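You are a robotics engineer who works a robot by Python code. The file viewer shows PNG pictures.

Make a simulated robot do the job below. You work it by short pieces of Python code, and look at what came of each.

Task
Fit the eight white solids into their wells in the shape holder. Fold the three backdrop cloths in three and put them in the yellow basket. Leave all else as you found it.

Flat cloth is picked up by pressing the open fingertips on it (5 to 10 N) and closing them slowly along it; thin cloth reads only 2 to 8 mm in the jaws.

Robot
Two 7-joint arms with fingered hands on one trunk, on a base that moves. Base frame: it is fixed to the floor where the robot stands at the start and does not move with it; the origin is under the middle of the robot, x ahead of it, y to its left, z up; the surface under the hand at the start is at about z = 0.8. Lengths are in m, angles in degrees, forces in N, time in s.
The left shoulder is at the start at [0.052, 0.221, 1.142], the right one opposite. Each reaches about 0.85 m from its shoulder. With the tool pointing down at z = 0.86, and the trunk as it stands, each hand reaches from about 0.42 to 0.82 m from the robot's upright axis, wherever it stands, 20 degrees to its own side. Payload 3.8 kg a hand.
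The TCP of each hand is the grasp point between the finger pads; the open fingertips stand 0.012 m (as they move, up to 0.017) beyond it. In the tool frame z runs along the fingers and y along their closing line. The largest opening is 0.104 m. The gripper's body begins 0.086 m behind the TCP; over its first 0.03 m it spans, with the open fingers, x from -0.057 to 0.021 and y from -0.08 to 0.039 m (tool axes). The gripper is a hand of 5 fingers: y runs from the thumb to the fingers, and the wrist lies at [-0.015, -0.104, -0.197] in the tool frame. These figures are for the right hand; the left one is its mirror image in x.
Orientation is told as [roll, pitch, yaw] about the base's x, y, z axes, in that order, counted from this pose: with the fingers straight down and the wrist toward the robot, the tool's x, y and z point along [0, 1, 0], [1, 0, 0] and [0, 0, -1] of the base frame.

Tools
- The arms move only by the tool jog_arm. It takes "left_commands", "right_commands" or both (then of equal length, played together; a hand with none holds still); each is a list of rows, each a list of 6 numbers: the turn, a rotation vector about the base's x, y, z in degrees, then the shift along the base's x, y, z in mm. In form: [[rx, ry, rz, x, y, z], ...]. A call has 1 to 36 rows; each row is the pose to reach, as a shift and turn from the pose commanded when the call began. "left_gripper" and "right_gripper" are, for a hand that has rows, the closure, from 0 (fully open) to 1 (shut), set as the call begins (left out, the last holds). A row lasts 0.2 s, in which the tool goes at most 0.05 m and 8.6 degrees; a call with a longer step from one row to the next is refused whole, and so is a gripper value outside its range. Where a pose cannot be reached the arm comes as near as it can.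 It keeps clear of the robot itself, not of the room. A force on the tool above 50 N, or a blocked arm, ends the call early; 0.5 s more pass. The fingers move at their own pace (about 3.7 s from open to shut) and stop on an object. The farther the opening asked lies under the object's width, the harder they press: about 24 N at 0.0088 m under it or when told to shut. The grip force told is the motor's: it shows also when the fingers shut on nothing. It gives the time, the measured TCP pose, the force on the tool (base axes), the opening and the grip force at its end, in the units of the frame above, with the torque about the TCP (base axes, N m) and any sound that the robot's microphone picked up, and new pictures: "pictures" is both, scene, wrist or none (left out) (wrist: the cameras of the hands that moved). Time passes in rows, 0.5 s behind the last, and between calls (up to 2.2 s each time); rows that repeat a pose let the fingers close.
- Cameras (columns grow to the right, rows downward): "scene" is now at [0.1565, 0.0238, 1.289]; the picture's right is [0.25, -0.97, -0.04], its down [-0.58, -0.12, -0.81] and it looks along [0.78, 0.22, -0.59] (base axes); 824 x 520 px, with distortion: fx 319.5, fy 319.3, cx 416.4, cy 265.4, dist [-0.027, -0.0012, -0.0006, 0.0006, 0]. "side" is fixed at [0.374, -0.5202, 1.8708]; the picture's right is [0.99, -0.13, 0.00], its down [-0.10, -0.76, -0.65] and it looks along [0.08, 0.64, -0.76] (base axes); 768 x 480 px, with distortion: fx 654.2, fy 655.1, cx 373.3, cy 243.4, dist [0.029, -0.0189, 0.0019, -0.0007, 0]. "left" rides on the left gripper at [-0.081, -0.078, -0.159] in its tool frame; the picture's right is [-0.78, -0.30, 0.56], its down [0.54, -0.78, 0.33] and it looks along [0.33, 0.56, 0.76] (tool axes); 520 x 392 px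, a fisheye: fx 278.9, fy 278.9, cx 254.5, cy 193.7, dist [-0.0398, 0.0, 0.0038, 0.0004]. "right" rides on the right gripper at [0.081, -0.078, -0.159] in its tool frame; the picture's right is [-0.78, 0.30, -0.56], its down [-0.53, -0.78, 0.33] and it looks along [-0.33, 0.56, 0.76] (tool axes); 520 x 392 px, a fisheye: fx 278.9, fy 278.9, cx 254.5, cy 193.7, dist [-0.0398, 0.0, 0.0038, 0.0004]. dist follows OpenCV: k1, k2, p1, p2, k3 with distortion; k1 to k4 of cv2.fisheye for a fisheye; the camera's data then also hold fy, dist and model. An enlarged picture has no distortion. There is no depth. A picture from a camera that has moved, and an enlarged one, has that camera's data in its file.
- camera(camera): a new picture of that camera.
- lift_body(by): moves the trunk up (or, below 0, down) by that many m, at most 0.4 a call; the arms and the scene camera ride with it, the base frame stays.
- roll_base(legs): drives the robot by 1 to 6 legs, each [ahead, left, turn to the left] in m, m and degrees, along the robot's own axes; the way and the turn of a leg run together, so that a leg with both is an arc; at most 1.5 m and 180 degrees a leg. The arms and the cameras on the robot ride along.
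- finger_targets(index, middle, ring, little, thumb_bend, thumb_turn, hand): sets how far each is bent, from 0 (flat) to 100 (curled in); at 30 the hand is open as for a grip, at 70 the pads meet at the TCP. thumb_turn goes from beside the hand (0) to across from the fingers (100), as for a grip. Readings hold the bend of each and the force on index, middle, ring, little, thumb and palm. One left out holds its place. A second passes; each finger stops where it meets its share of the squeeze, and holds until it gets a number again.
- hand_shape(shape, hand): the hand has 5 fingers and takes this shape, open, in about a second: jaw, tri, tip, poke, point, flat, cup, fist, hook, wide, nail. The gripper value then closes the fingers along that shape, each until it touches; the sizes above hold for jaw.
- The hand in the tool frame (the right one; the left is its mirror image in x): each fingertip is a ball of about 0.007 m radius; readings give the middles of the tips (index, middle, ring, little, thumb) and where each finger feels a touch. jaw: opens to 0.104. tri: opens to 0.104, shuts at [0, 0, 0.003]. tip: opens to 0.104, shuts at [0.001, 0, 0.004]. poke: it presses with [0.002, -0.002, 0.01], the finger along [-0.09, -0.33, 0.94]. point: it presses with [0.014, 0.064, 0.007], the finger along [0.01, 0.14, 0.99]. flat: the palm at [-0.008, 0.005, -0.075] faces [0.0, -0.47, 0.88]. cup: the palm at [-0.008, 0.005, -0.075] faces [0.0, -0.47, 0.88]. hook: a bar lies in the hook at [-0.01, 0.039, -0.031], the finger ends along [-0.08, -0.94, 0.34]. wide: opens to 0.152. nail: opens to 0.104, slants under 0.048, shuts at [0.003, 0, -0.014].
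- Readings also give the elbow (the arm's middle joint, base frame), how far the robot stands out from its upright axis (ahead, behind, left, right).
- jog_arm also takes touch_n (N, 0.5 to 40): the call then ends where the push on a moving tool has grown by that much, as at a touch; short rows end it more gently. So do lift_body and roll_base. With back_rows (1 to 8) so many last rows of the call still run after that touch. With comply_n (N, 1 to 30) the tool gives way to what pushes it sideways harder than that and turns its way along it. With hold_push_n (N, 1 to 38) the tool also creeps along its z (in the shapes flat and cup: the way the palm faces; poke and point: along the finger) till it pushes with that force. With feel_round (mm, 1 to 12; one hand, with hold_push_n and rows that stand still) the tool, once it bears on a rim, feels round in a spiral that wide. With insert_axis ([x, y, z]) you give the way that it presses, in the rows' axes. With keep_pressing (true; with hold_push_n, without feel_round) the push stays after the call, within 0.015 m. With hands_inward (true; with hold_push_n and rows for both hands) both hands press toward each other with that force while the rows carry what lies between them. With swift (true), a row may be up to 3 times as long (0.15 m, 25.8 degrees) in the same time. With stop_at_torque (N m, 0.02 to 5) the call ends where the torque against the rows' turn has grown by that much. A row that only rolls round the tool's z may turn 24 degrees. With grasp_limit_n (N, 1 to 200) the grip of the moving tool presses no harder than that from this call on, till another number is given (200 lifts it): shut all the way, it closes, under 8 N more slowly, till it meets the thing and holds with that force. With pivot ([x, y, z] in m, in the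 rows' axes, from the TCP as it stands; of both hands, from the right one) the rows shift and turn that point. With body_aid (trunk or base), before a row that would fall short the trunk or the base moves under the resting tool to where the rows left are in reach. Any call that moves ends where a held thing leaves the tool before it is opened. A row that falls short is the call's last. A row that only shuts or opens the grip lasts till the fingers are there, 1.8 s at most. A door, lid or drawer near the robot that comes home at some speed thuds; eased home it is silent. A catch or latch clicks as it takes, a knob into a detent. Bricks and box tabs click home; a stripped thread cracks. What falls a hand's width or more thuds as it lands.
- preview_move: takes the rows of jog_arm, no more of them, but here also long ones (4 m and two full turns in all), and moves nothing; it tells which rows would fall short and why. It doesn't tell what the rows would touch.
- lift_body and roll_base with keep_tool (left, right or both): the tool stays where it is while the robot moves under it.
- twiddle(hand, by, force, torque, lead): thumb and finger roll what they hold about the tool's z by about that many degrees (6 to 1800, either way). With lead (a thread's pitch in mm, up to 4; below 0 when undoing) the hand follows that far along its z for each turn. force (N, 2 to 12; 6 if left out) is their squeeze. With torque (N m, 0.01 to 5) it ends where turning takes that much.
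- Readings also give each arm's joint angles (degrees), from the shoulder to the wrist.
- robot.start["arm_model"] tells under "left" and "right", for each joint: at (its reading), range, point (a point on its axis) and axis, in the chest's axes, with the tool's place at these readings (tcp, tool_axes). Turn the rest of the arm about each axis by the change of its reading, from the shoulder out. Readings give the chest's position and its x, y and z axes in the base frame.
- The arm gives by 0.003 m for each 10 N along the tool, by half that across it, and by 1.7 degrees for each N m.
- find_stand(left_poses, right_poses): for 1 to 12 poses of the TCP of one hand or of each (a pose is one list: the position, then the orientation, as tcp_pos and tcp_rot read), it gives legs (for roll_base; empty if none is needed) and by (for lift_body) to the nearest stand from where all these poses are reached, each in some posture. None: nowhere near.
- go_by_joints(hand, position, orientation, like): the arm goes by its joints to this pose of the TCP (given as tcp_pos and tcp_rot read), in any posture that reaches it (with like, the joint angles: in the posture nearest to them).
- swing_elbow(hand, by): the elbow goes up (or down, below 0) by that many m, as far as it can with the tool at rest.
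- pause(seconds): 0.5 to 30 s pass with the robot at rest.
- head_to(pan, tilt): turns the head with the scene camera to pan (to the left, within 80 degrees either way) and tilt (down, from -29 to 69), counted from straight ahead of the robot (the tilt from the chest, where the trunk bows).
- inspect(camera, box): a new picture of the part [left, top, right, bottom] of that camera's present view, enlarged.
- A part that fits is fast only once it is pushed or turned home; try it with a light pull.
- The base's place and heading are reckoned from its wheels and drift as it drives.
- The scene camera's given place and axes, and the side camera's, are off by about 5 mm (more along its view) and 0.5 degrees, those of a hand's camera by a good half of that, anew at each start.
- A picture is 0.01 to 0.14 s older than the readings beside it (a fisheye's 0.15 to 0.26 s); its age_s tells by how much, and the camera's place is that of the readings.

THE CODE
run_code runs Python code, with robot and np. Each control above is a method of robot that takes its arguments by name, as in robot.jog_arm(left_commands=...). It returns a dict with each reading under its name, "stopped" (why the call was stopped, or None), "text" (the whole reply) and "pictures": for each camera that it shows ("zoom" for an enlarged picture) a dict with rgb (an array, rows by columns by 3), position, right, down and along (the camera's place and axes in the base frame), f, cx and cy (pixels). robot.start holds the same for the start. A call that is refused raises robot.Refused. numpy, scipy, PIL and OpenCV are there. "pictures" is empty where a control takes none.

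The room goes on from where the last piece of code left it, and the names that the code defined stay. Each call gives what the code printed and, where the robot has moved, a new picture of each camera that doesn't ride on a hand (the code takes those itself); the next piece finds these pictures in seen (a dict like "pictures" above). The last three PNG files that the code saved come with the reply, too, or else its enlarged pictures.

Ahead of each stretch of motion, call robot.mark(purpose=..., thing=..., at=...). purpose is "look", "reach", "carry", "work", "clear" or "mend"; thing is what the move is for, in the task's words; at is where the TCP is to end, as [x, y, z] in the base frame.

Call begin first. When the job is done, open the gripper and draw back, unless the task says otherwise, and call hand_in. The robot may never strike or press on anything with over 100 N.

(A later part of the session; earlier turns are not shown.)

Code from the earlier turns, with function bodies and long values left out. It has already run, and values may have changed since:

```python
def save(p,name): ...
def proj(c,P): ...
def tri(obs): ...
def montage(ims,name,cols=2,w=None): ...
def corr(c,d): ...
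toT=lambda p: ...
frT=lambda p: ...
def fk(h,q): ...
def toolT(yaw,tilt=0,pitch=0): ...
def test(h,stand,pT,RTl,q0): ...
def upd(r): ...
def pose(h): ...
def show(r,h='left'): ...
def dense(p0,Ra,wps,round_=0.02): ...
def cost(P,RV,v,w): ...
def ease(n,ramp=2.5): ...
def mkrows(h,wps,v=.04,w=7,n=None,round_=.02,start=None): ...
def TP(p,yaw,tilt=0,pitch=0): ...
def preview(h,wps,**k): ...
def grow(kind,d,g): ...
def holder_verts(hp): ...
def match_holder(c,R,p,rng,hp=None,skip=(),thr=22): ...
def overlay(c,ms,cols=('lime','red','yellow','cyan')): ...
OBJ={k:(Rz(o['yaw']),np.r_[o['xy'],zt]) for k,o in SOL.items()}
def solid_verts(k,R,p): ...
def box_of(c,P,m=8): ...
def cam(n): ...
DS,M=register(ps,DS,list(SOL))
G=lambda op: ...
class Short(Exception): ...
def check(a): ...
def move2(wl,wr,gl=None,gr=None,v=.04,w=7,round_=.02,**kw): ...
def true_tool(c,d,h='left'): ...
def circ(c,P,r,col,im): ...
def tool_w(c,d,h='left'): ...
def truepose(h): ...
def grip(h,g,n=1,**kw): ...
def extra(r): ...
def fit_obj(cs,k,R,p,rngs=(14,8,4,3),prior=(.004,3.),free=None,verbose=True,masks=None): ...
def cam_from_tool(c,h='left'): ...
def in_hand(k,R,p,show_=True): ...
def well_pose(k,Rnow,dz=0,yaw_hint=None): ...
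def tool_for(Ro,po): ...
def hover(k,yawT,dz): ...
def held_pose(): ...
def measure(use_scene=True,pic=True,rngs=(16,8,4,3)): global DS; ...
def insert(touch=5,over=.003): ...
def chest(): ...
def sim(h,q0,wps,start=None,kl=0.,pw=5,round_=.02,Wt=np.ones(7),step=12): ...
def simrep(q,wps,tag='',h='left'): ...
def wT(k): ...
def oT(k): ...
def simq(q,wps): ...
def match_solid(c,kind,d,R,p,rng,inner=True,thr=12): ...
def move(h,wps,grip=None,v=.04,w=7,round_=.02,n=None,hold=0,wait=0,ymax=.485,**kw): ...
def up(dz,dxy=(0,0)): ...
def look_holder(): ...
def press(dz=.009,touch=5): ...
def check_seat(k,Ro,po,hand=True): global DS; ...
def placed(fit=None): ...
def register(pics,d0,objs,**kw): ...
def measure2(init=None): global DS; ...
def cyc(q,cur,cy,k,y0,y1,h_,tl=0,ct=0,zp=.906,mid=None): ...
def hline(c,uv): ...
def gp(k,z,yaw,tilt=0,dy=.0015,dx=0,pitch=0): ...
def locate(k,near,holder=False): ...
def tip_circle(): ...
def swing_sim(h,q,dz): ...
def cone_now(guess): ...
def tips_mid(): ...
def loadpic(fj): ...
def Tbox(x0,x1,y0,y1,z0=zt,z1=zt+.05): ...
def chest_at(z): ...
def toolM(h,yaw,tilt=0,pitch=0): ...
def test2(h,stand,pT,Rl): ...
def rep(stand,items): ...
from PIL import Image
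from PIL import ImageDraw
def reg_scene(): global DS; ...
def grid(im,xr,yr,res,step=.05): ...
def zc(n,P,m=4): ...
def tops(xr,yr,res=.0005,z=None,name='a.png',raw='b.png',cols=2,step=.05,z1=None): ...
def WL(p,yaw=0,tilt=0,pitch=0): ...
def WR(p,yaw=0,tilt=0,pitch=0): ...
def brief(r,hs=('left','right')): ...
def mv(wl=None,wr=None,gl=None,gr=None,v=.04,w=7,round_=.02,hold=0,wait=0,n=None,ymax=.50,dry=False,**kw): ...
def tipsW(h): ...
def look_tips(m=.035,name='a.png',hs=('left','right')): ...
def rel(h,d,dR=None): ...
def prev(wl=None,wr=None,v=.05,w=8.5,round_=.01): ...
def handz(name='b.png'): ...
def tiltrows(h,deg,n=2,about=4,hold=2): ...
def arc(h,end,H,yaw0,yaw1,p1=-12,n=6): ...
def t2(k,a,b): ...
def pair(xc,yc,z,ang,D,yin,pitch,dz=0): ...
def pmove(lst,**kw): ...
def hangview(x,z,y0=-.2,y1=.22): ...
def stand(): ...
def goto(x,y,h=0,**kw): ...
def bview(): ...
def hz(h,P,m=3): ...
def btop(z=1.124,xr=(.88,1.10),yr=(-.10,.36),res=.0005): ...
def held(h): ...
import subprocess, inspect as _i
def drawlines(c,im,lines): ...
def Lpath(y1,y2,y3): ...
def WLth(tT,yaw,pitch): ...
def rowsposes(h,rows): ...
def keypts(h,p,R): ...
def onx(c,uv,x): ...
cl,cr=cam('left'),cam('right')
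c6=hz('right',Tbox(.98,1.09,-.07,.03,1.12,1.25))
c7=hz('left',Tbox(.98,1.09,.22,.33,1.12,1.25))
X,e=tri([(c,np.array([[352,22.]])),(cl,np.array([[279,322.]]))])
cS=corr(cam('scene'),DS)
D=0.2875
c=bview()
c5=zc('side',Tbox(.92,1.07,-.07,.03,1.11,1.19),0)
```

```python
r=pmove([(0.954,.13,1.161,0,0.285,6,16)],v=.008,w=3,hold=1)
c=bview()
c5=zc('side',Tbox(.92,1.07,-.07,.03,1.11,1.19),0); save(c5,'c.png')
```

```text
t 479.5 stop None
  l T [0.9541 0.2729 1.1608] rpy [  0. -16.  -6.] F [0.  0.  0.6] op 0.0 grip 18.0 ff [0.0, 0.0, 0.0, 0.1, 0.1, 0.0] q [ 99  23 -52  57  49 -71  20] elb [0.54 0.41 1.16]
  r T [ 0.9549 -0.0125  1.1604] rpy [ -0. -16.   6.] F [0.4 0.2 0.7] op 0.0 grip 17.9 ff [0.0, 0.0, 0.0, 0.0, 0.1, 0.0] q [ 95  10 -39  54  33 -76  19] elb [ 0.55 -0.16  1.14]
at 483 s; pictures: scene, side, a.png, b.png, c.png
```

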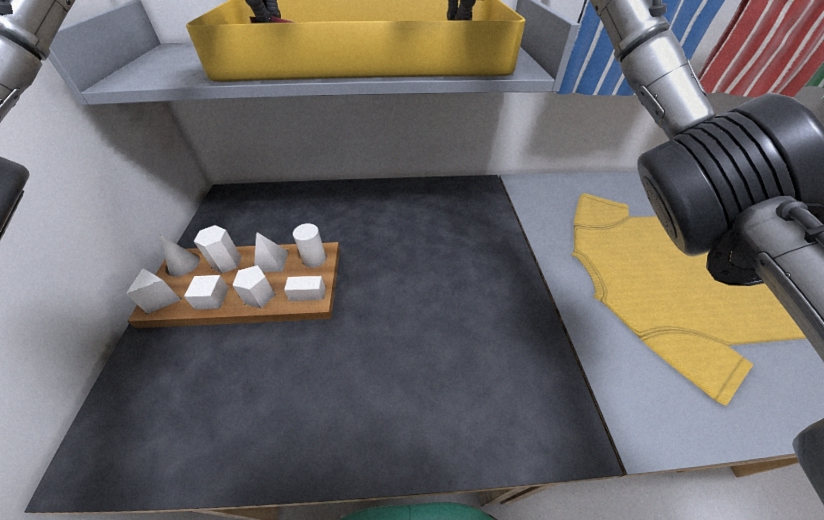

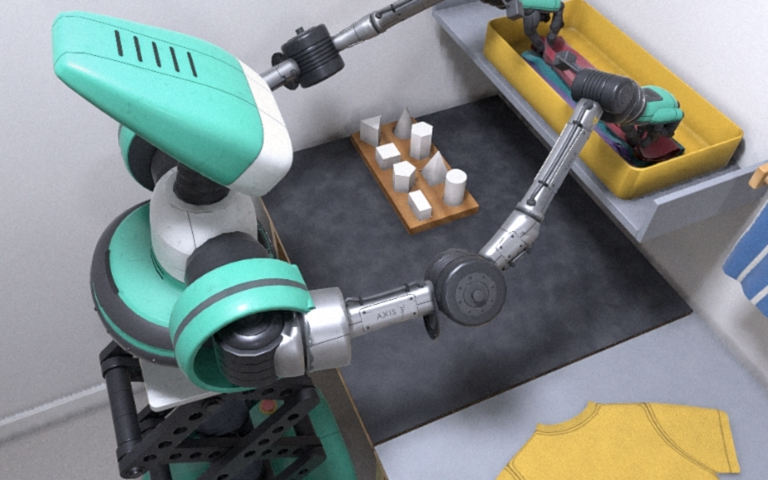

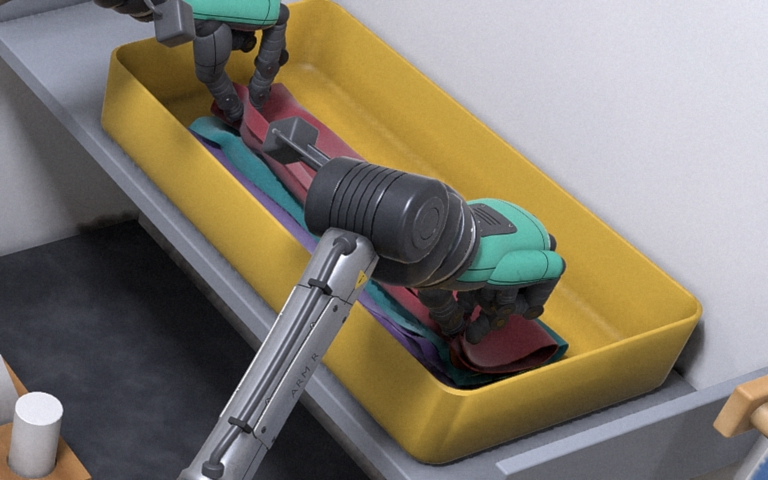

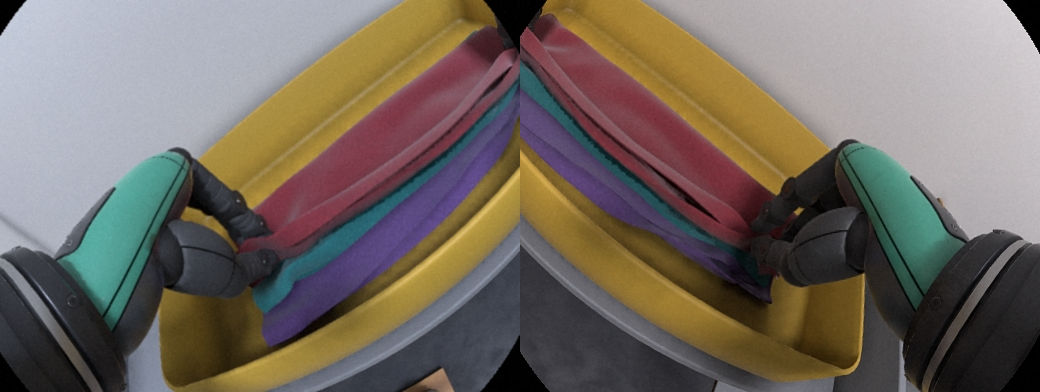

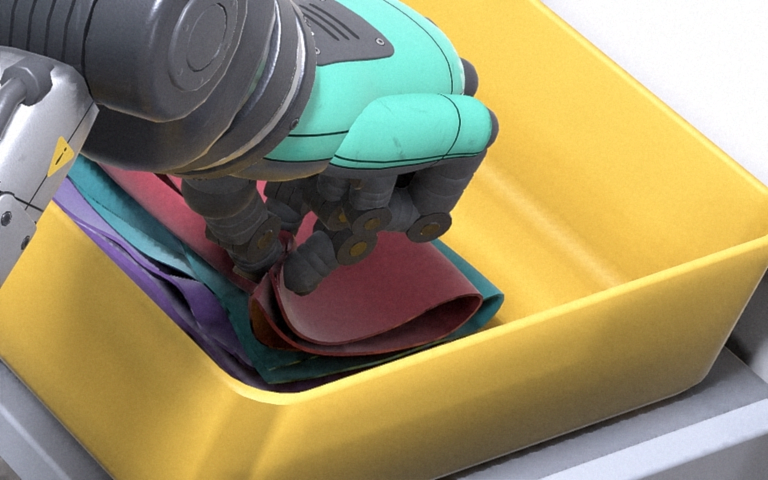

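```python
robot.mark(purpose='clear',thing='red backdrop cloth in the yellow basket',at=frT([0.87,0.272,1.255]).tolist())
D=0.285
r=pmove([(0.954,0.13,1.163,0,D,6,15)],gl=G(.028),gr=G(.028),n=2,hold=3,grasp_limit_n=200)
r=pmove([(0.951,0.13,1.24,0,D,6,16),(0.87,0.13,1.258,0,D,6,22)],v=.025,w=5,round_=.012)
cs=btop(1.14)
c=zc('side',Tbox(.87,1.10,-.10,.36,1.11,1.2),0); save(c,'c.png')
```

```text
t 485.1 stop None
  l T [0.9538 0.272  1.1642] rpy [  0. -15.  -6.] F [-0.3  0.5  0.6] op 0.0271 grip 0.0 ff [0.1, 0.0, 0.1, 0.0, 0.0, 0.0] q [100  22 -52  55  49 -72  19] elb [0.54 0.41 1.17]
  r T [ 0.9538 -0.0124  1.1632] rpy [  0. -15.   6.] F [ 0.1 -0.3  0.3] op 0.0288 grip 0.0 ff [0.0, 0.0, 0.0, 0.0, 0.0, 0.1] q [ 95  10 -38  54  33 -77  19] elb [ 0.55 -0.16  1.15]
t 487.5 stop None
  l T [0.87   0.2728 1.2574] rpy [  0. -22.  -6.] F [-0.   0.3  0.9] op 0.0271 grip 0.1 ff [0.0, 0.0, 0.0, 0.1, 0.0, 0.1] q [102  32 -48  79  50 -83  28] elb [0.52 0.46 1.18]
  r T [ 0.87   -0.0125  1.2589] rpy [ -0. -22.   6.] F [-0.4 -0.3  0.7] op 0.0288 grip 0.0 ff [0.0, 0.0, 0.0, 0.0, 0.1, 0.0] q [ 97  17 -36  77  35 -91  26] elb [ 0.54 -0.19  1.16]
at 488 s; pictures: scene, side, a.png, b.png, c.png
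```

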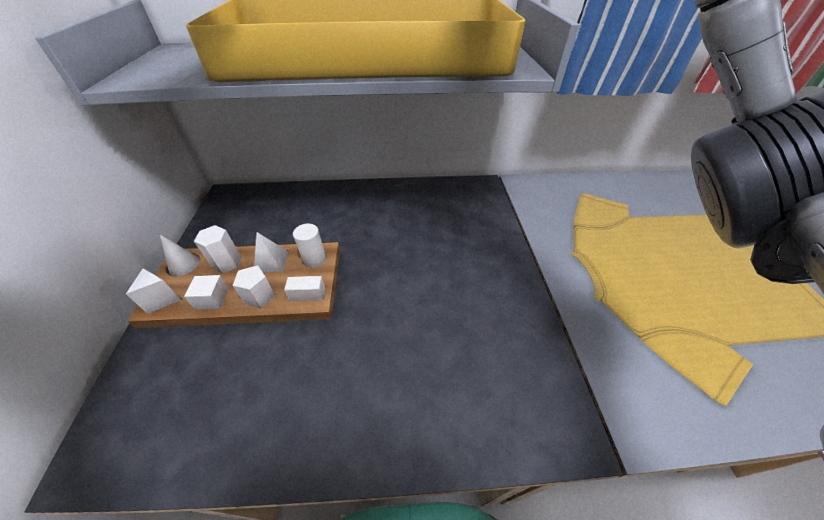

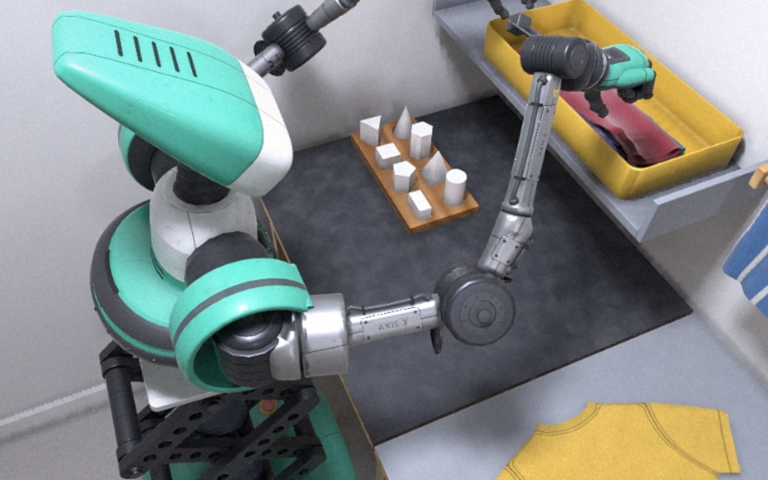

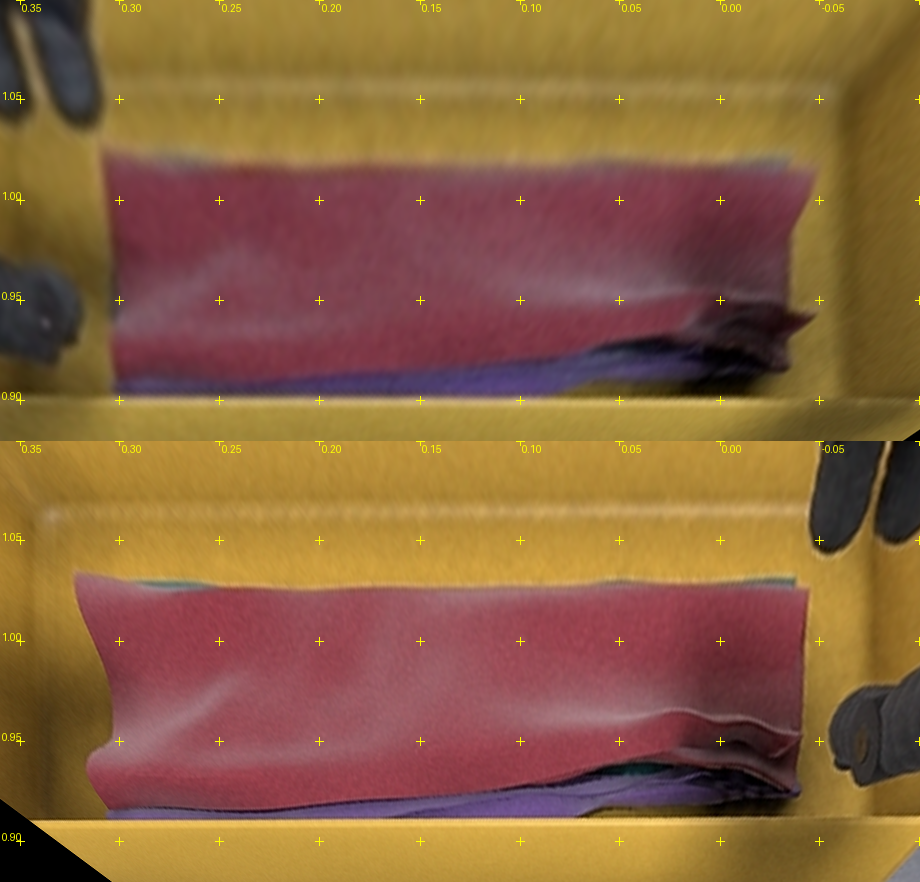

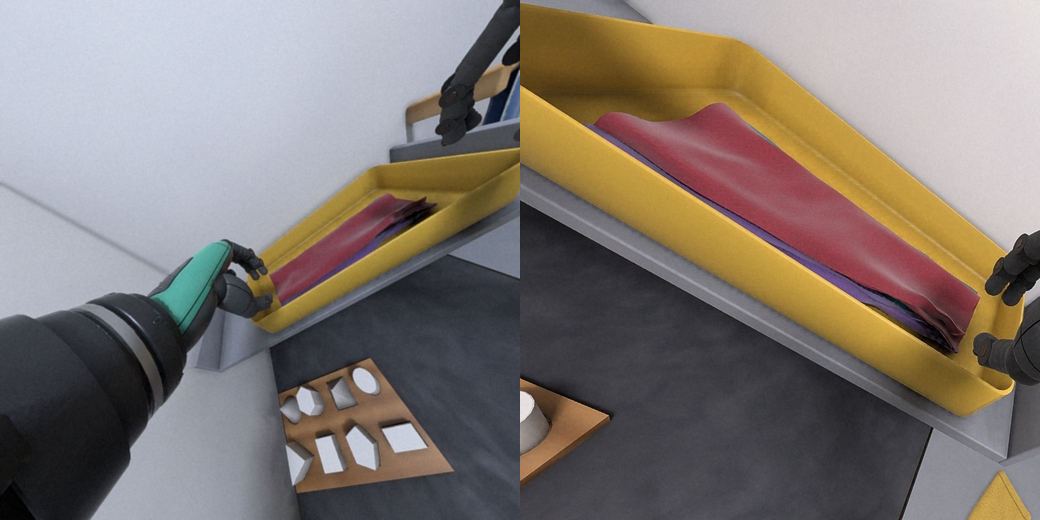

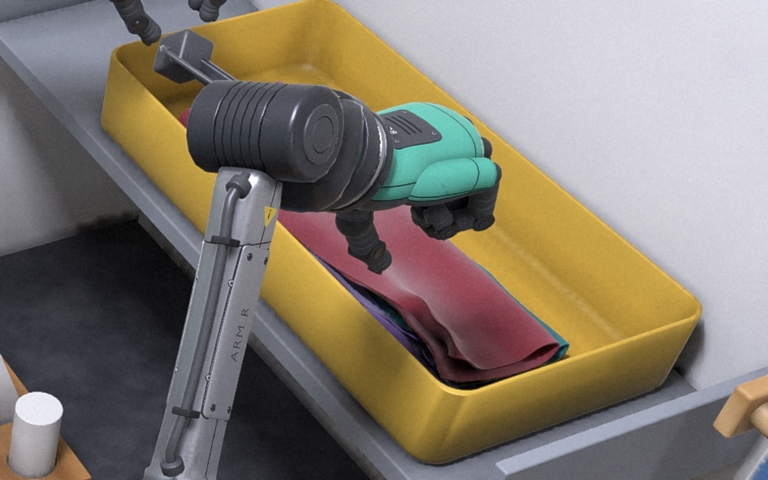

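```python
c1=zc('side',Tbox(.92,1.045,-.05,-.02,1.12,1.16),0)
c2=hz('right',Tbox(.91,1.04,-.06,.03,1.12,1.16))
c3=hz('left',Tbox(.91,1.04,-.06,.05,1.12,1.16))
c4=hz('right',Tbox(.91,1.04,.22,.33,1.12,1.16))
montage([c1['rgb'],c2['rgb'],c3['rgb'],c4['rgb']],'c.png',2)
```

```text
at 488 s; pictures: c.png
```

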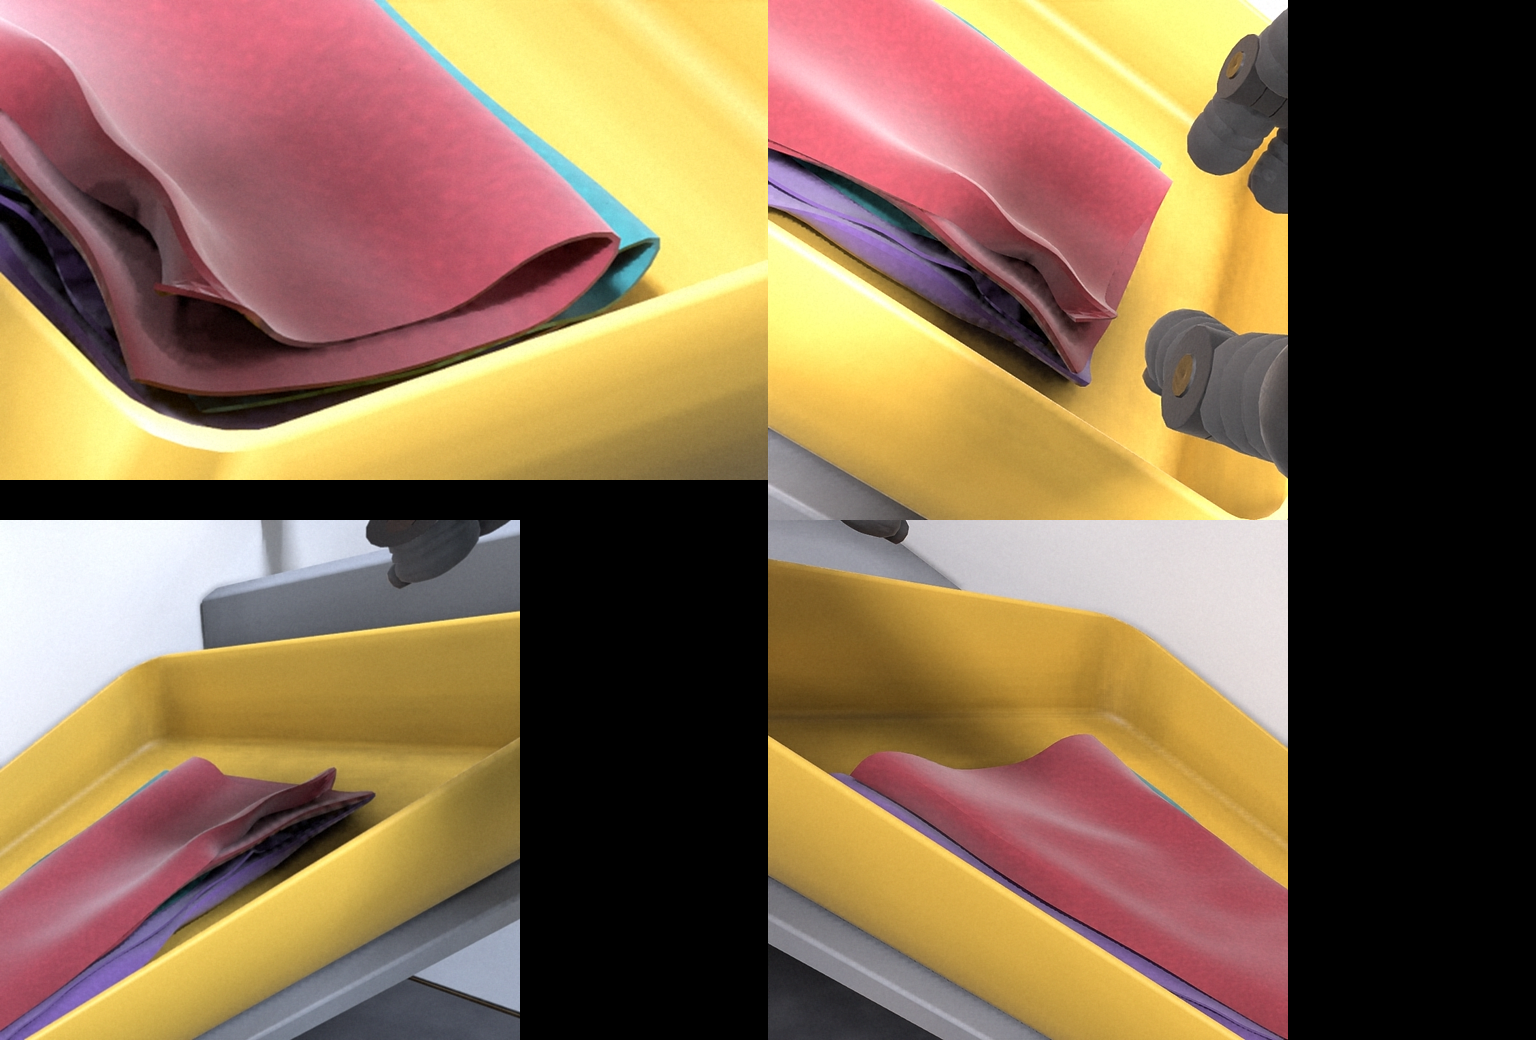

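```python
robot.mark(purpose='clear',thing='hands away from the yellow basket',at=frT([0.745,0.23,1.25]).tolist())
r=mv([WL((0.745,0.23,1.25),-6,0,28)],[WR((0.745,-0.07,1.25),-6,0,28)],gl=0.,gr=0.,v=.016,w=4,hold=3)
for k in OBJ:
    try: check_seat(k,*OBJ[k],hand=False)
    except Exception as e: print(k,e)
look_holder()
c=zc('side',Tbox(.87,1.10,-.10,.36,1.11,1.2),0); save(c,'c.png')
```

```text
Traceback (most recent call last):
  File "code224", line 2, in <module>
    r=mv([WL((0.745,0.23,1.25),-6,0,28)],[WR((0.745,-0.07,1.25),-6,0,28)],gl=0.,gr=0.,v=.016,w=4,hold=3)
  File "code107", line 19, in mv
    if ey>ymax: raise Short('elbow y %.3f'%ey)
                ^^^^^^^^^^^^^^^^^^^^^^^^^^^^^^
Short: elbow y 0.506
at 488 s; pictures: scene, side
```

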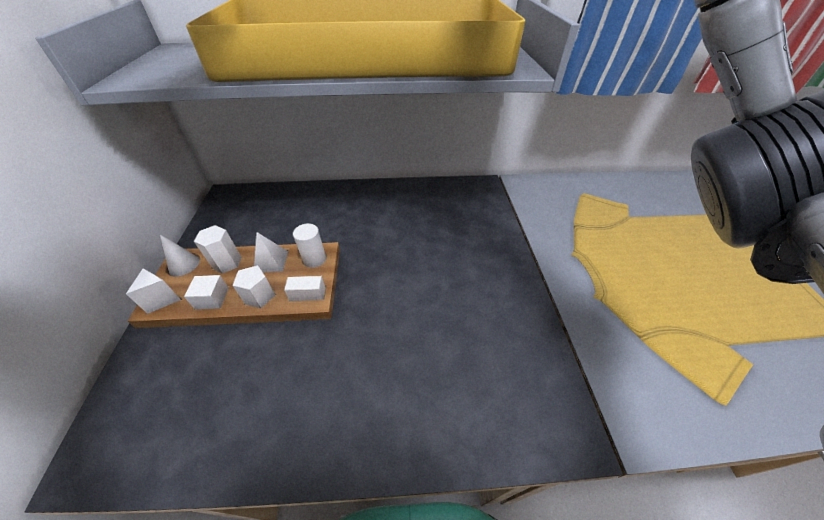

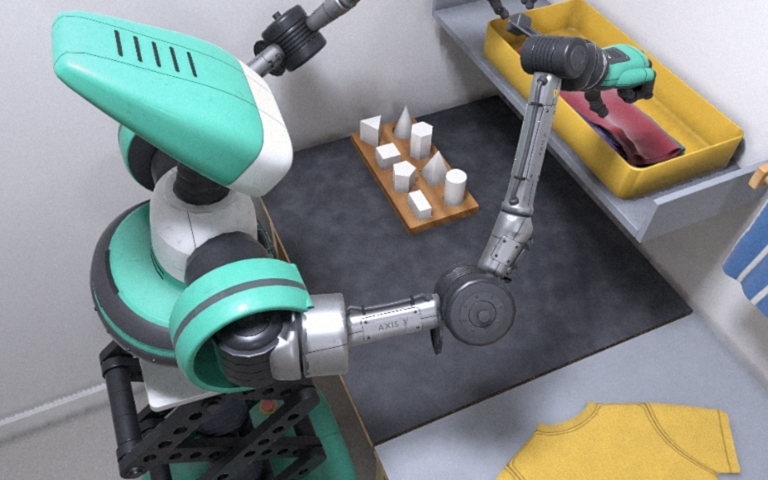

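```python
robot.mark(purpose='clear',thing='hands away from the yellow basket',at=frT([0.76,0.185,1.255]).tolist())
r=mv([WL((0.76,0.185,1.255),-6,0,24)],[WR((0.76,-0.11,1.255),-6,0,24)],gl=0.,gr=0.,v=.016,w=4,hold=3)
look_holder()
c=zc('side',Tbox(.87,1.10,-.10,.36,1.11,1.2),0); save(c,'c.png')
```

```text
t 491.1 stop None
  l T [0.7598 0.1844 1.2553] rpy [ -0. -24.  -6.] F [0.2 0.  0.6] op 0.0966 grip 0.0 ff [0.1, 0.0, 0.1, 0.0, 0.0, 0.0] q [102  32 -49 105  48 -97  48] elb [0.52 0.45 1.17]
  r T [ 0.7598 -0.1104  1.255 ] rpy [ -0. -24.   6.] F [0.  0.  0.6] op 0.0968 grip 0.1 ff [0.0, 0.1, 0.0, 0.1, 0.0, 0.0] q [  85   36  -22  108   45 -103   27] elb [ 0.5  -0.28  1.11]
at 494 s; pictures: scene, side, b.png, c.png
```

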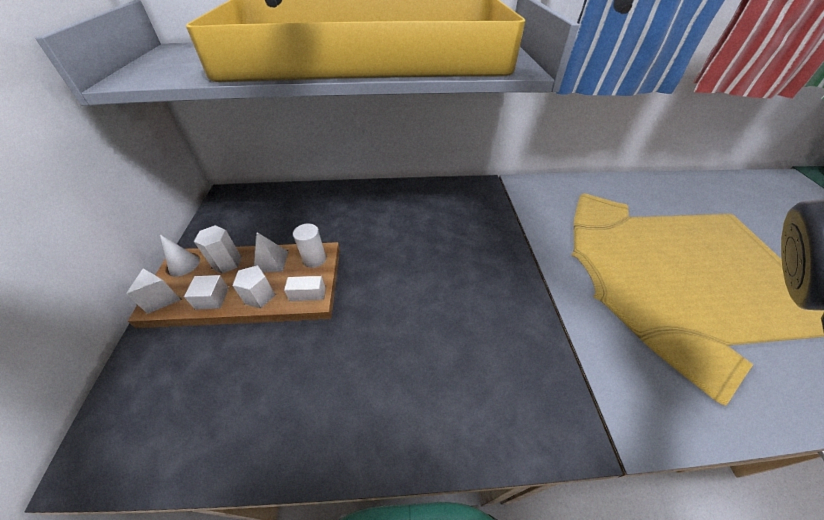

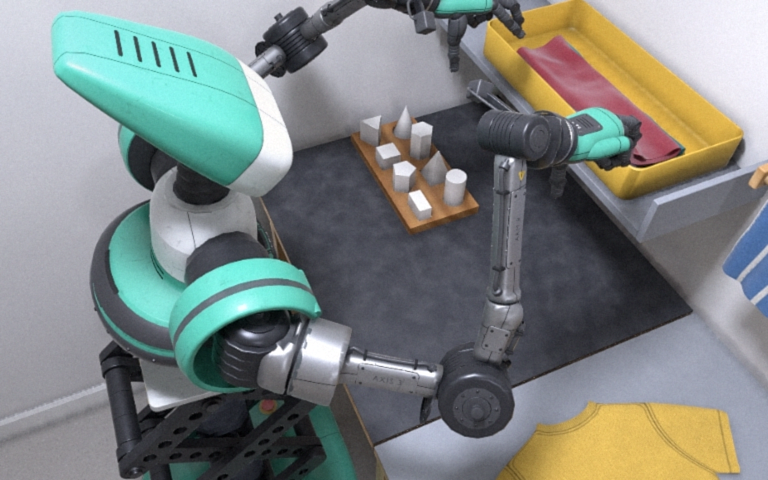

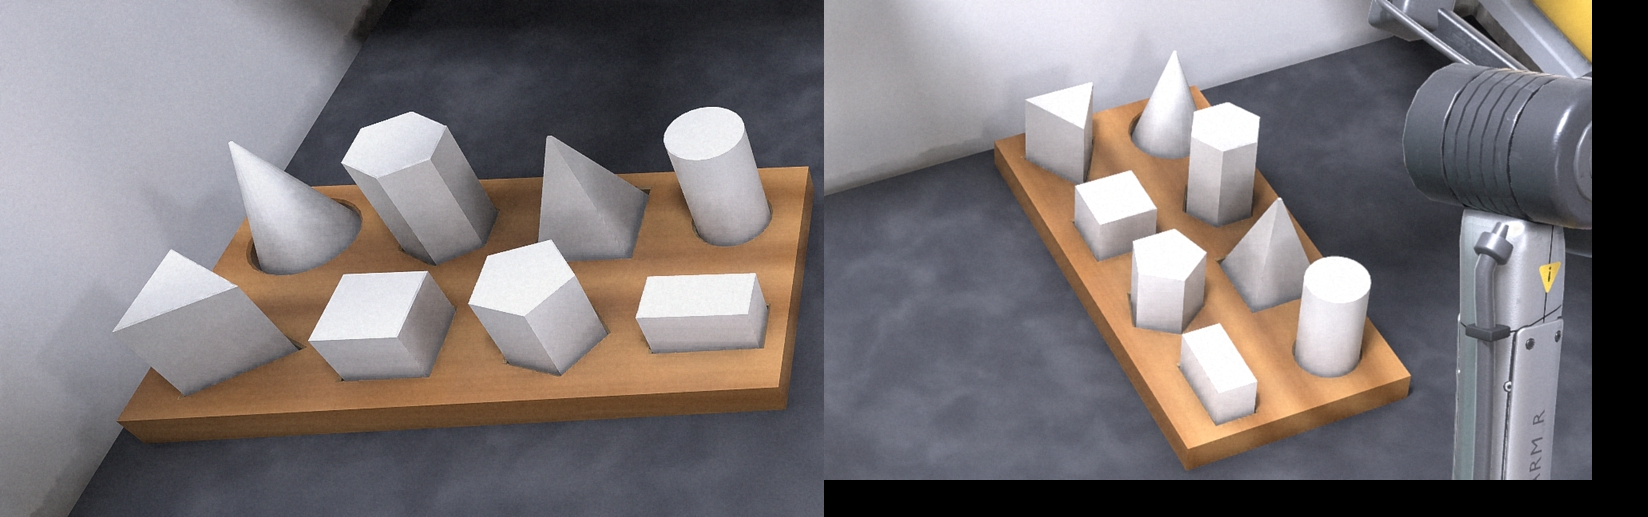

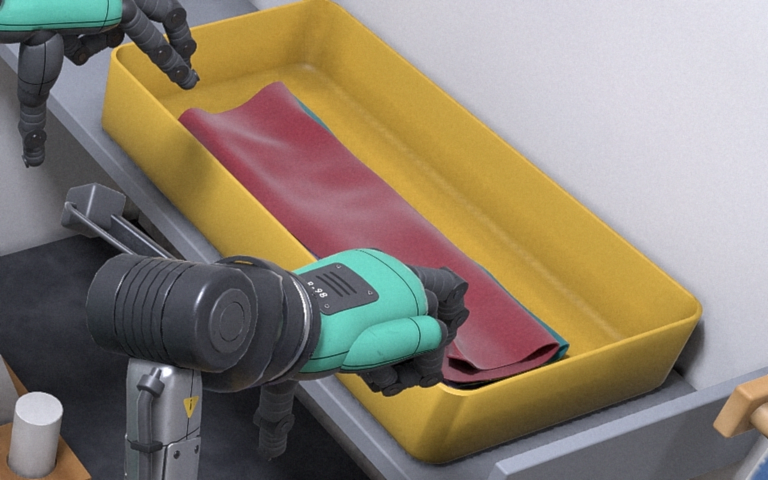

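```python
for k in OBJ:
    try: check_seat(k,*OBJ[k],hand=False)
    except Exception as e: print(k,repr(e))
s0=robot.start['pictures']['side']['rgb']; s1=cam('side')['rgb']
montage([s0,s1],'a.png',2)
print(subprocess.check_output(['date','-u']).decode())
```

```text
obj tri [-0.5  0.4  0.8] [ 0.01 -0.09 -0.97] n [58, 69] med 0.10 inl 0.98
tri base-well T mm [-0.29  0.53 -9.21] rot T [-0.02 -0.09 -0.97]
obj pent [0.5 0.4 1. ] [0.12 0.02 0.02] n [71, 80] med 0.11 inl 0.98
pent base-well T mm [ 0.57  0.28 -8.98] rot T [ 0.12 -0.01  0.02]
obj hex [0.7 0.4 0.9] [ 0.25 -0.09 -0.03] n [100, 83] med 0.10 inl 1.00
hex base-well T mm [ 0.88  0.3  -9.12] rot T [ 0.21 -0.16 -0.03]
obj cube [ 0.3 -0.2  0.7] [-0.08  0.09 -0.55] n [66, 59] med 0.12 inl 0.99
cube base-well T mm [ 0.17 -0.32 -9.3 ] rot T [-0.05  0.11 -0.55]
obj pyr [0.3 0.8 1.1] [ 0.55 -0.27 -0.14] n [52, 47] med 0.10 inl 1.00
pyr base-well T mm [ 0.81  0.96 -8.84] rot T [ 0.45 -0.41 -0.14]
obj box [-0.3  0.1  0.4] [ 0.03 -0.04 -1.13] n [57, 56] med 0.12 inl 1.00
box base-well T mm [-0.24  0.15 -9.54] rot T [ 0.02 -0.04 -1.13]
obj cone [-0.  -1.   0.8] [ 2.09 -1.12 -0.  ] n [42, 38] med 0.29 inl 0.98
cone base-well T mm [ 0.96  0.35 -9.18] rot T [ 1.7  -1.65  0.02]
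obj cyl [ 0.  -0.1  1. ] [ 0.13 -0.04 -0.  ] n [83, 82] med 0.11 inl 0.99
cyl base-well T mm [ 0.04 -0.07 -9.03] rot T [ 0.11 -0.08  0.  ]
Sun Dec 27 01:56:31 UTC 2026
at 513 s; pictures: a.png
```

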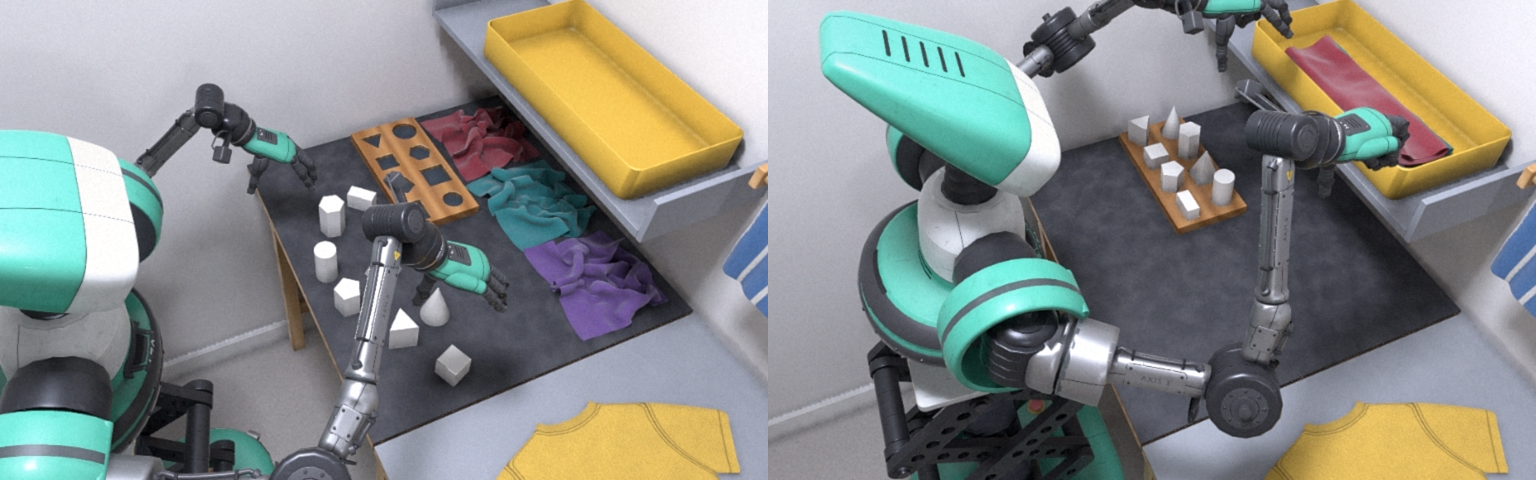

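```python
P=Tbox(.755,.83,.47,.545,.81,.90)
ca=zc('side',P); cb=zc('scene',P); cc=hz('left',P)
Ro,po=OBJ['cone']; Vs=solid_verts('cone',Ro,po)
ims=[]
for c_ in (ca,cb,cc):
    im=Image.fromarray(c_['rgb']); d=ImageDraw.Draw(im)
    for u,v in proj(c_,Vs): d.ellipse([u-1.5,v-1.5,u+1.5,v+1.5],outline='red')
    ims.append(im)
montage(ims,'a.png',2)
```

```text
at 517 s; pictures: a.png
```

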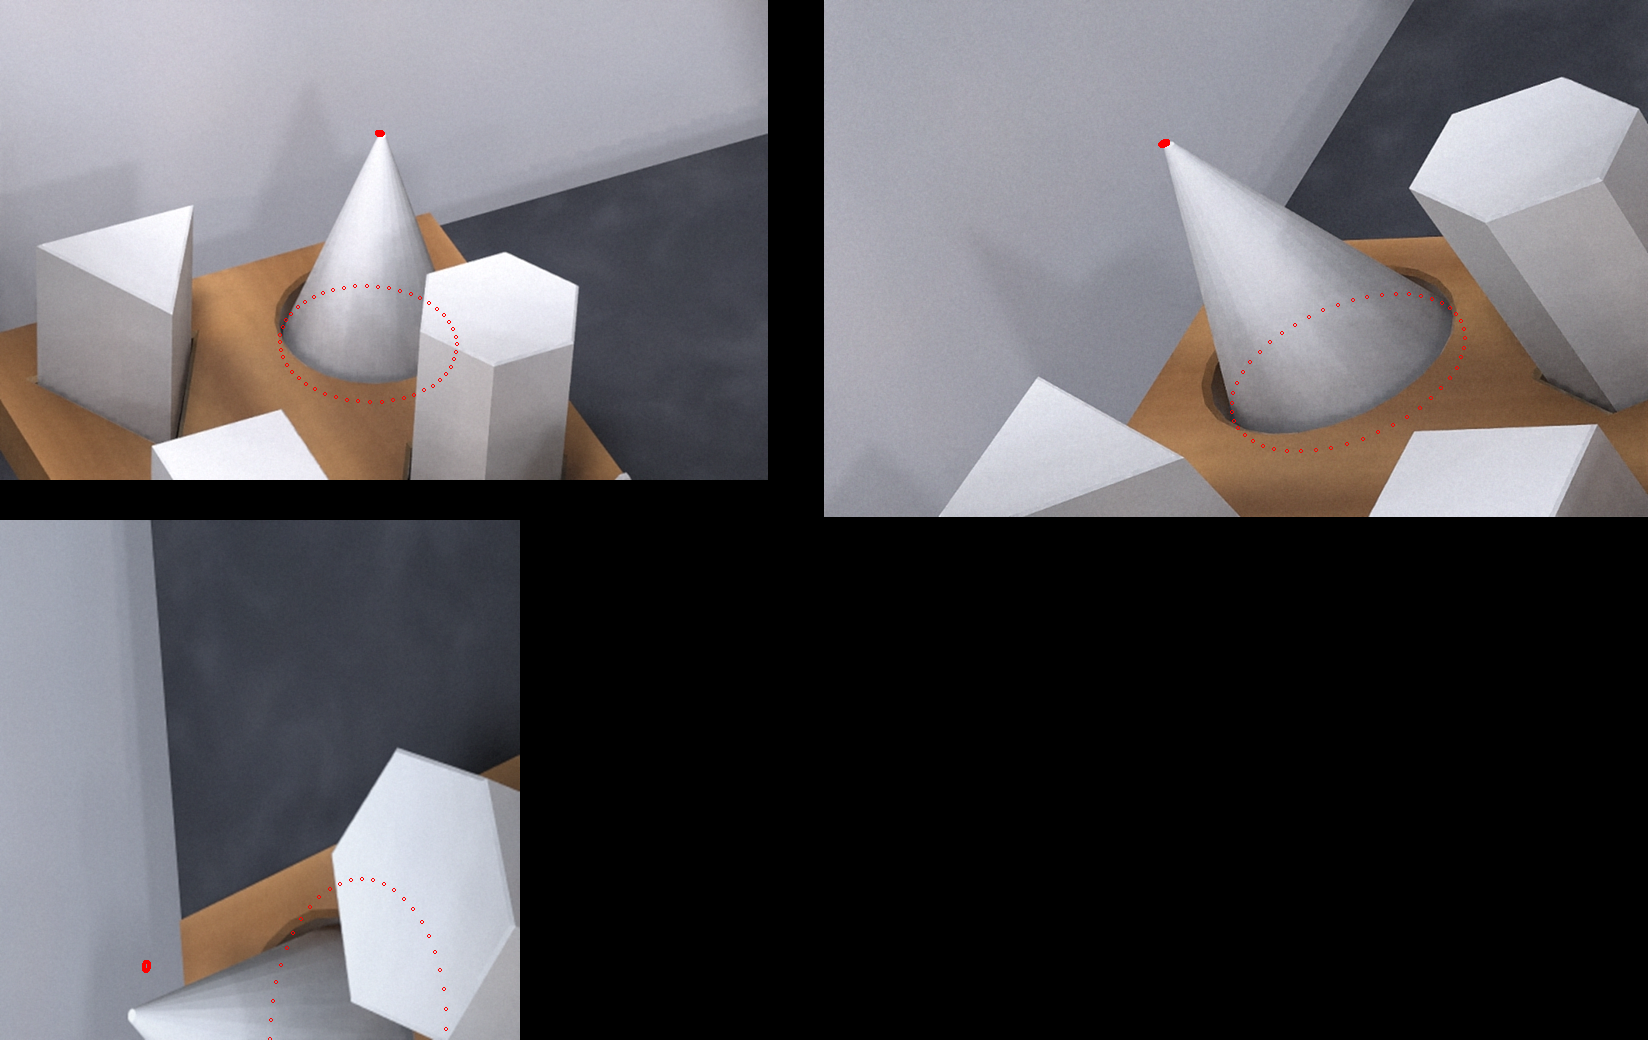

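Request:
hand_in()

```text
Handed in.
```

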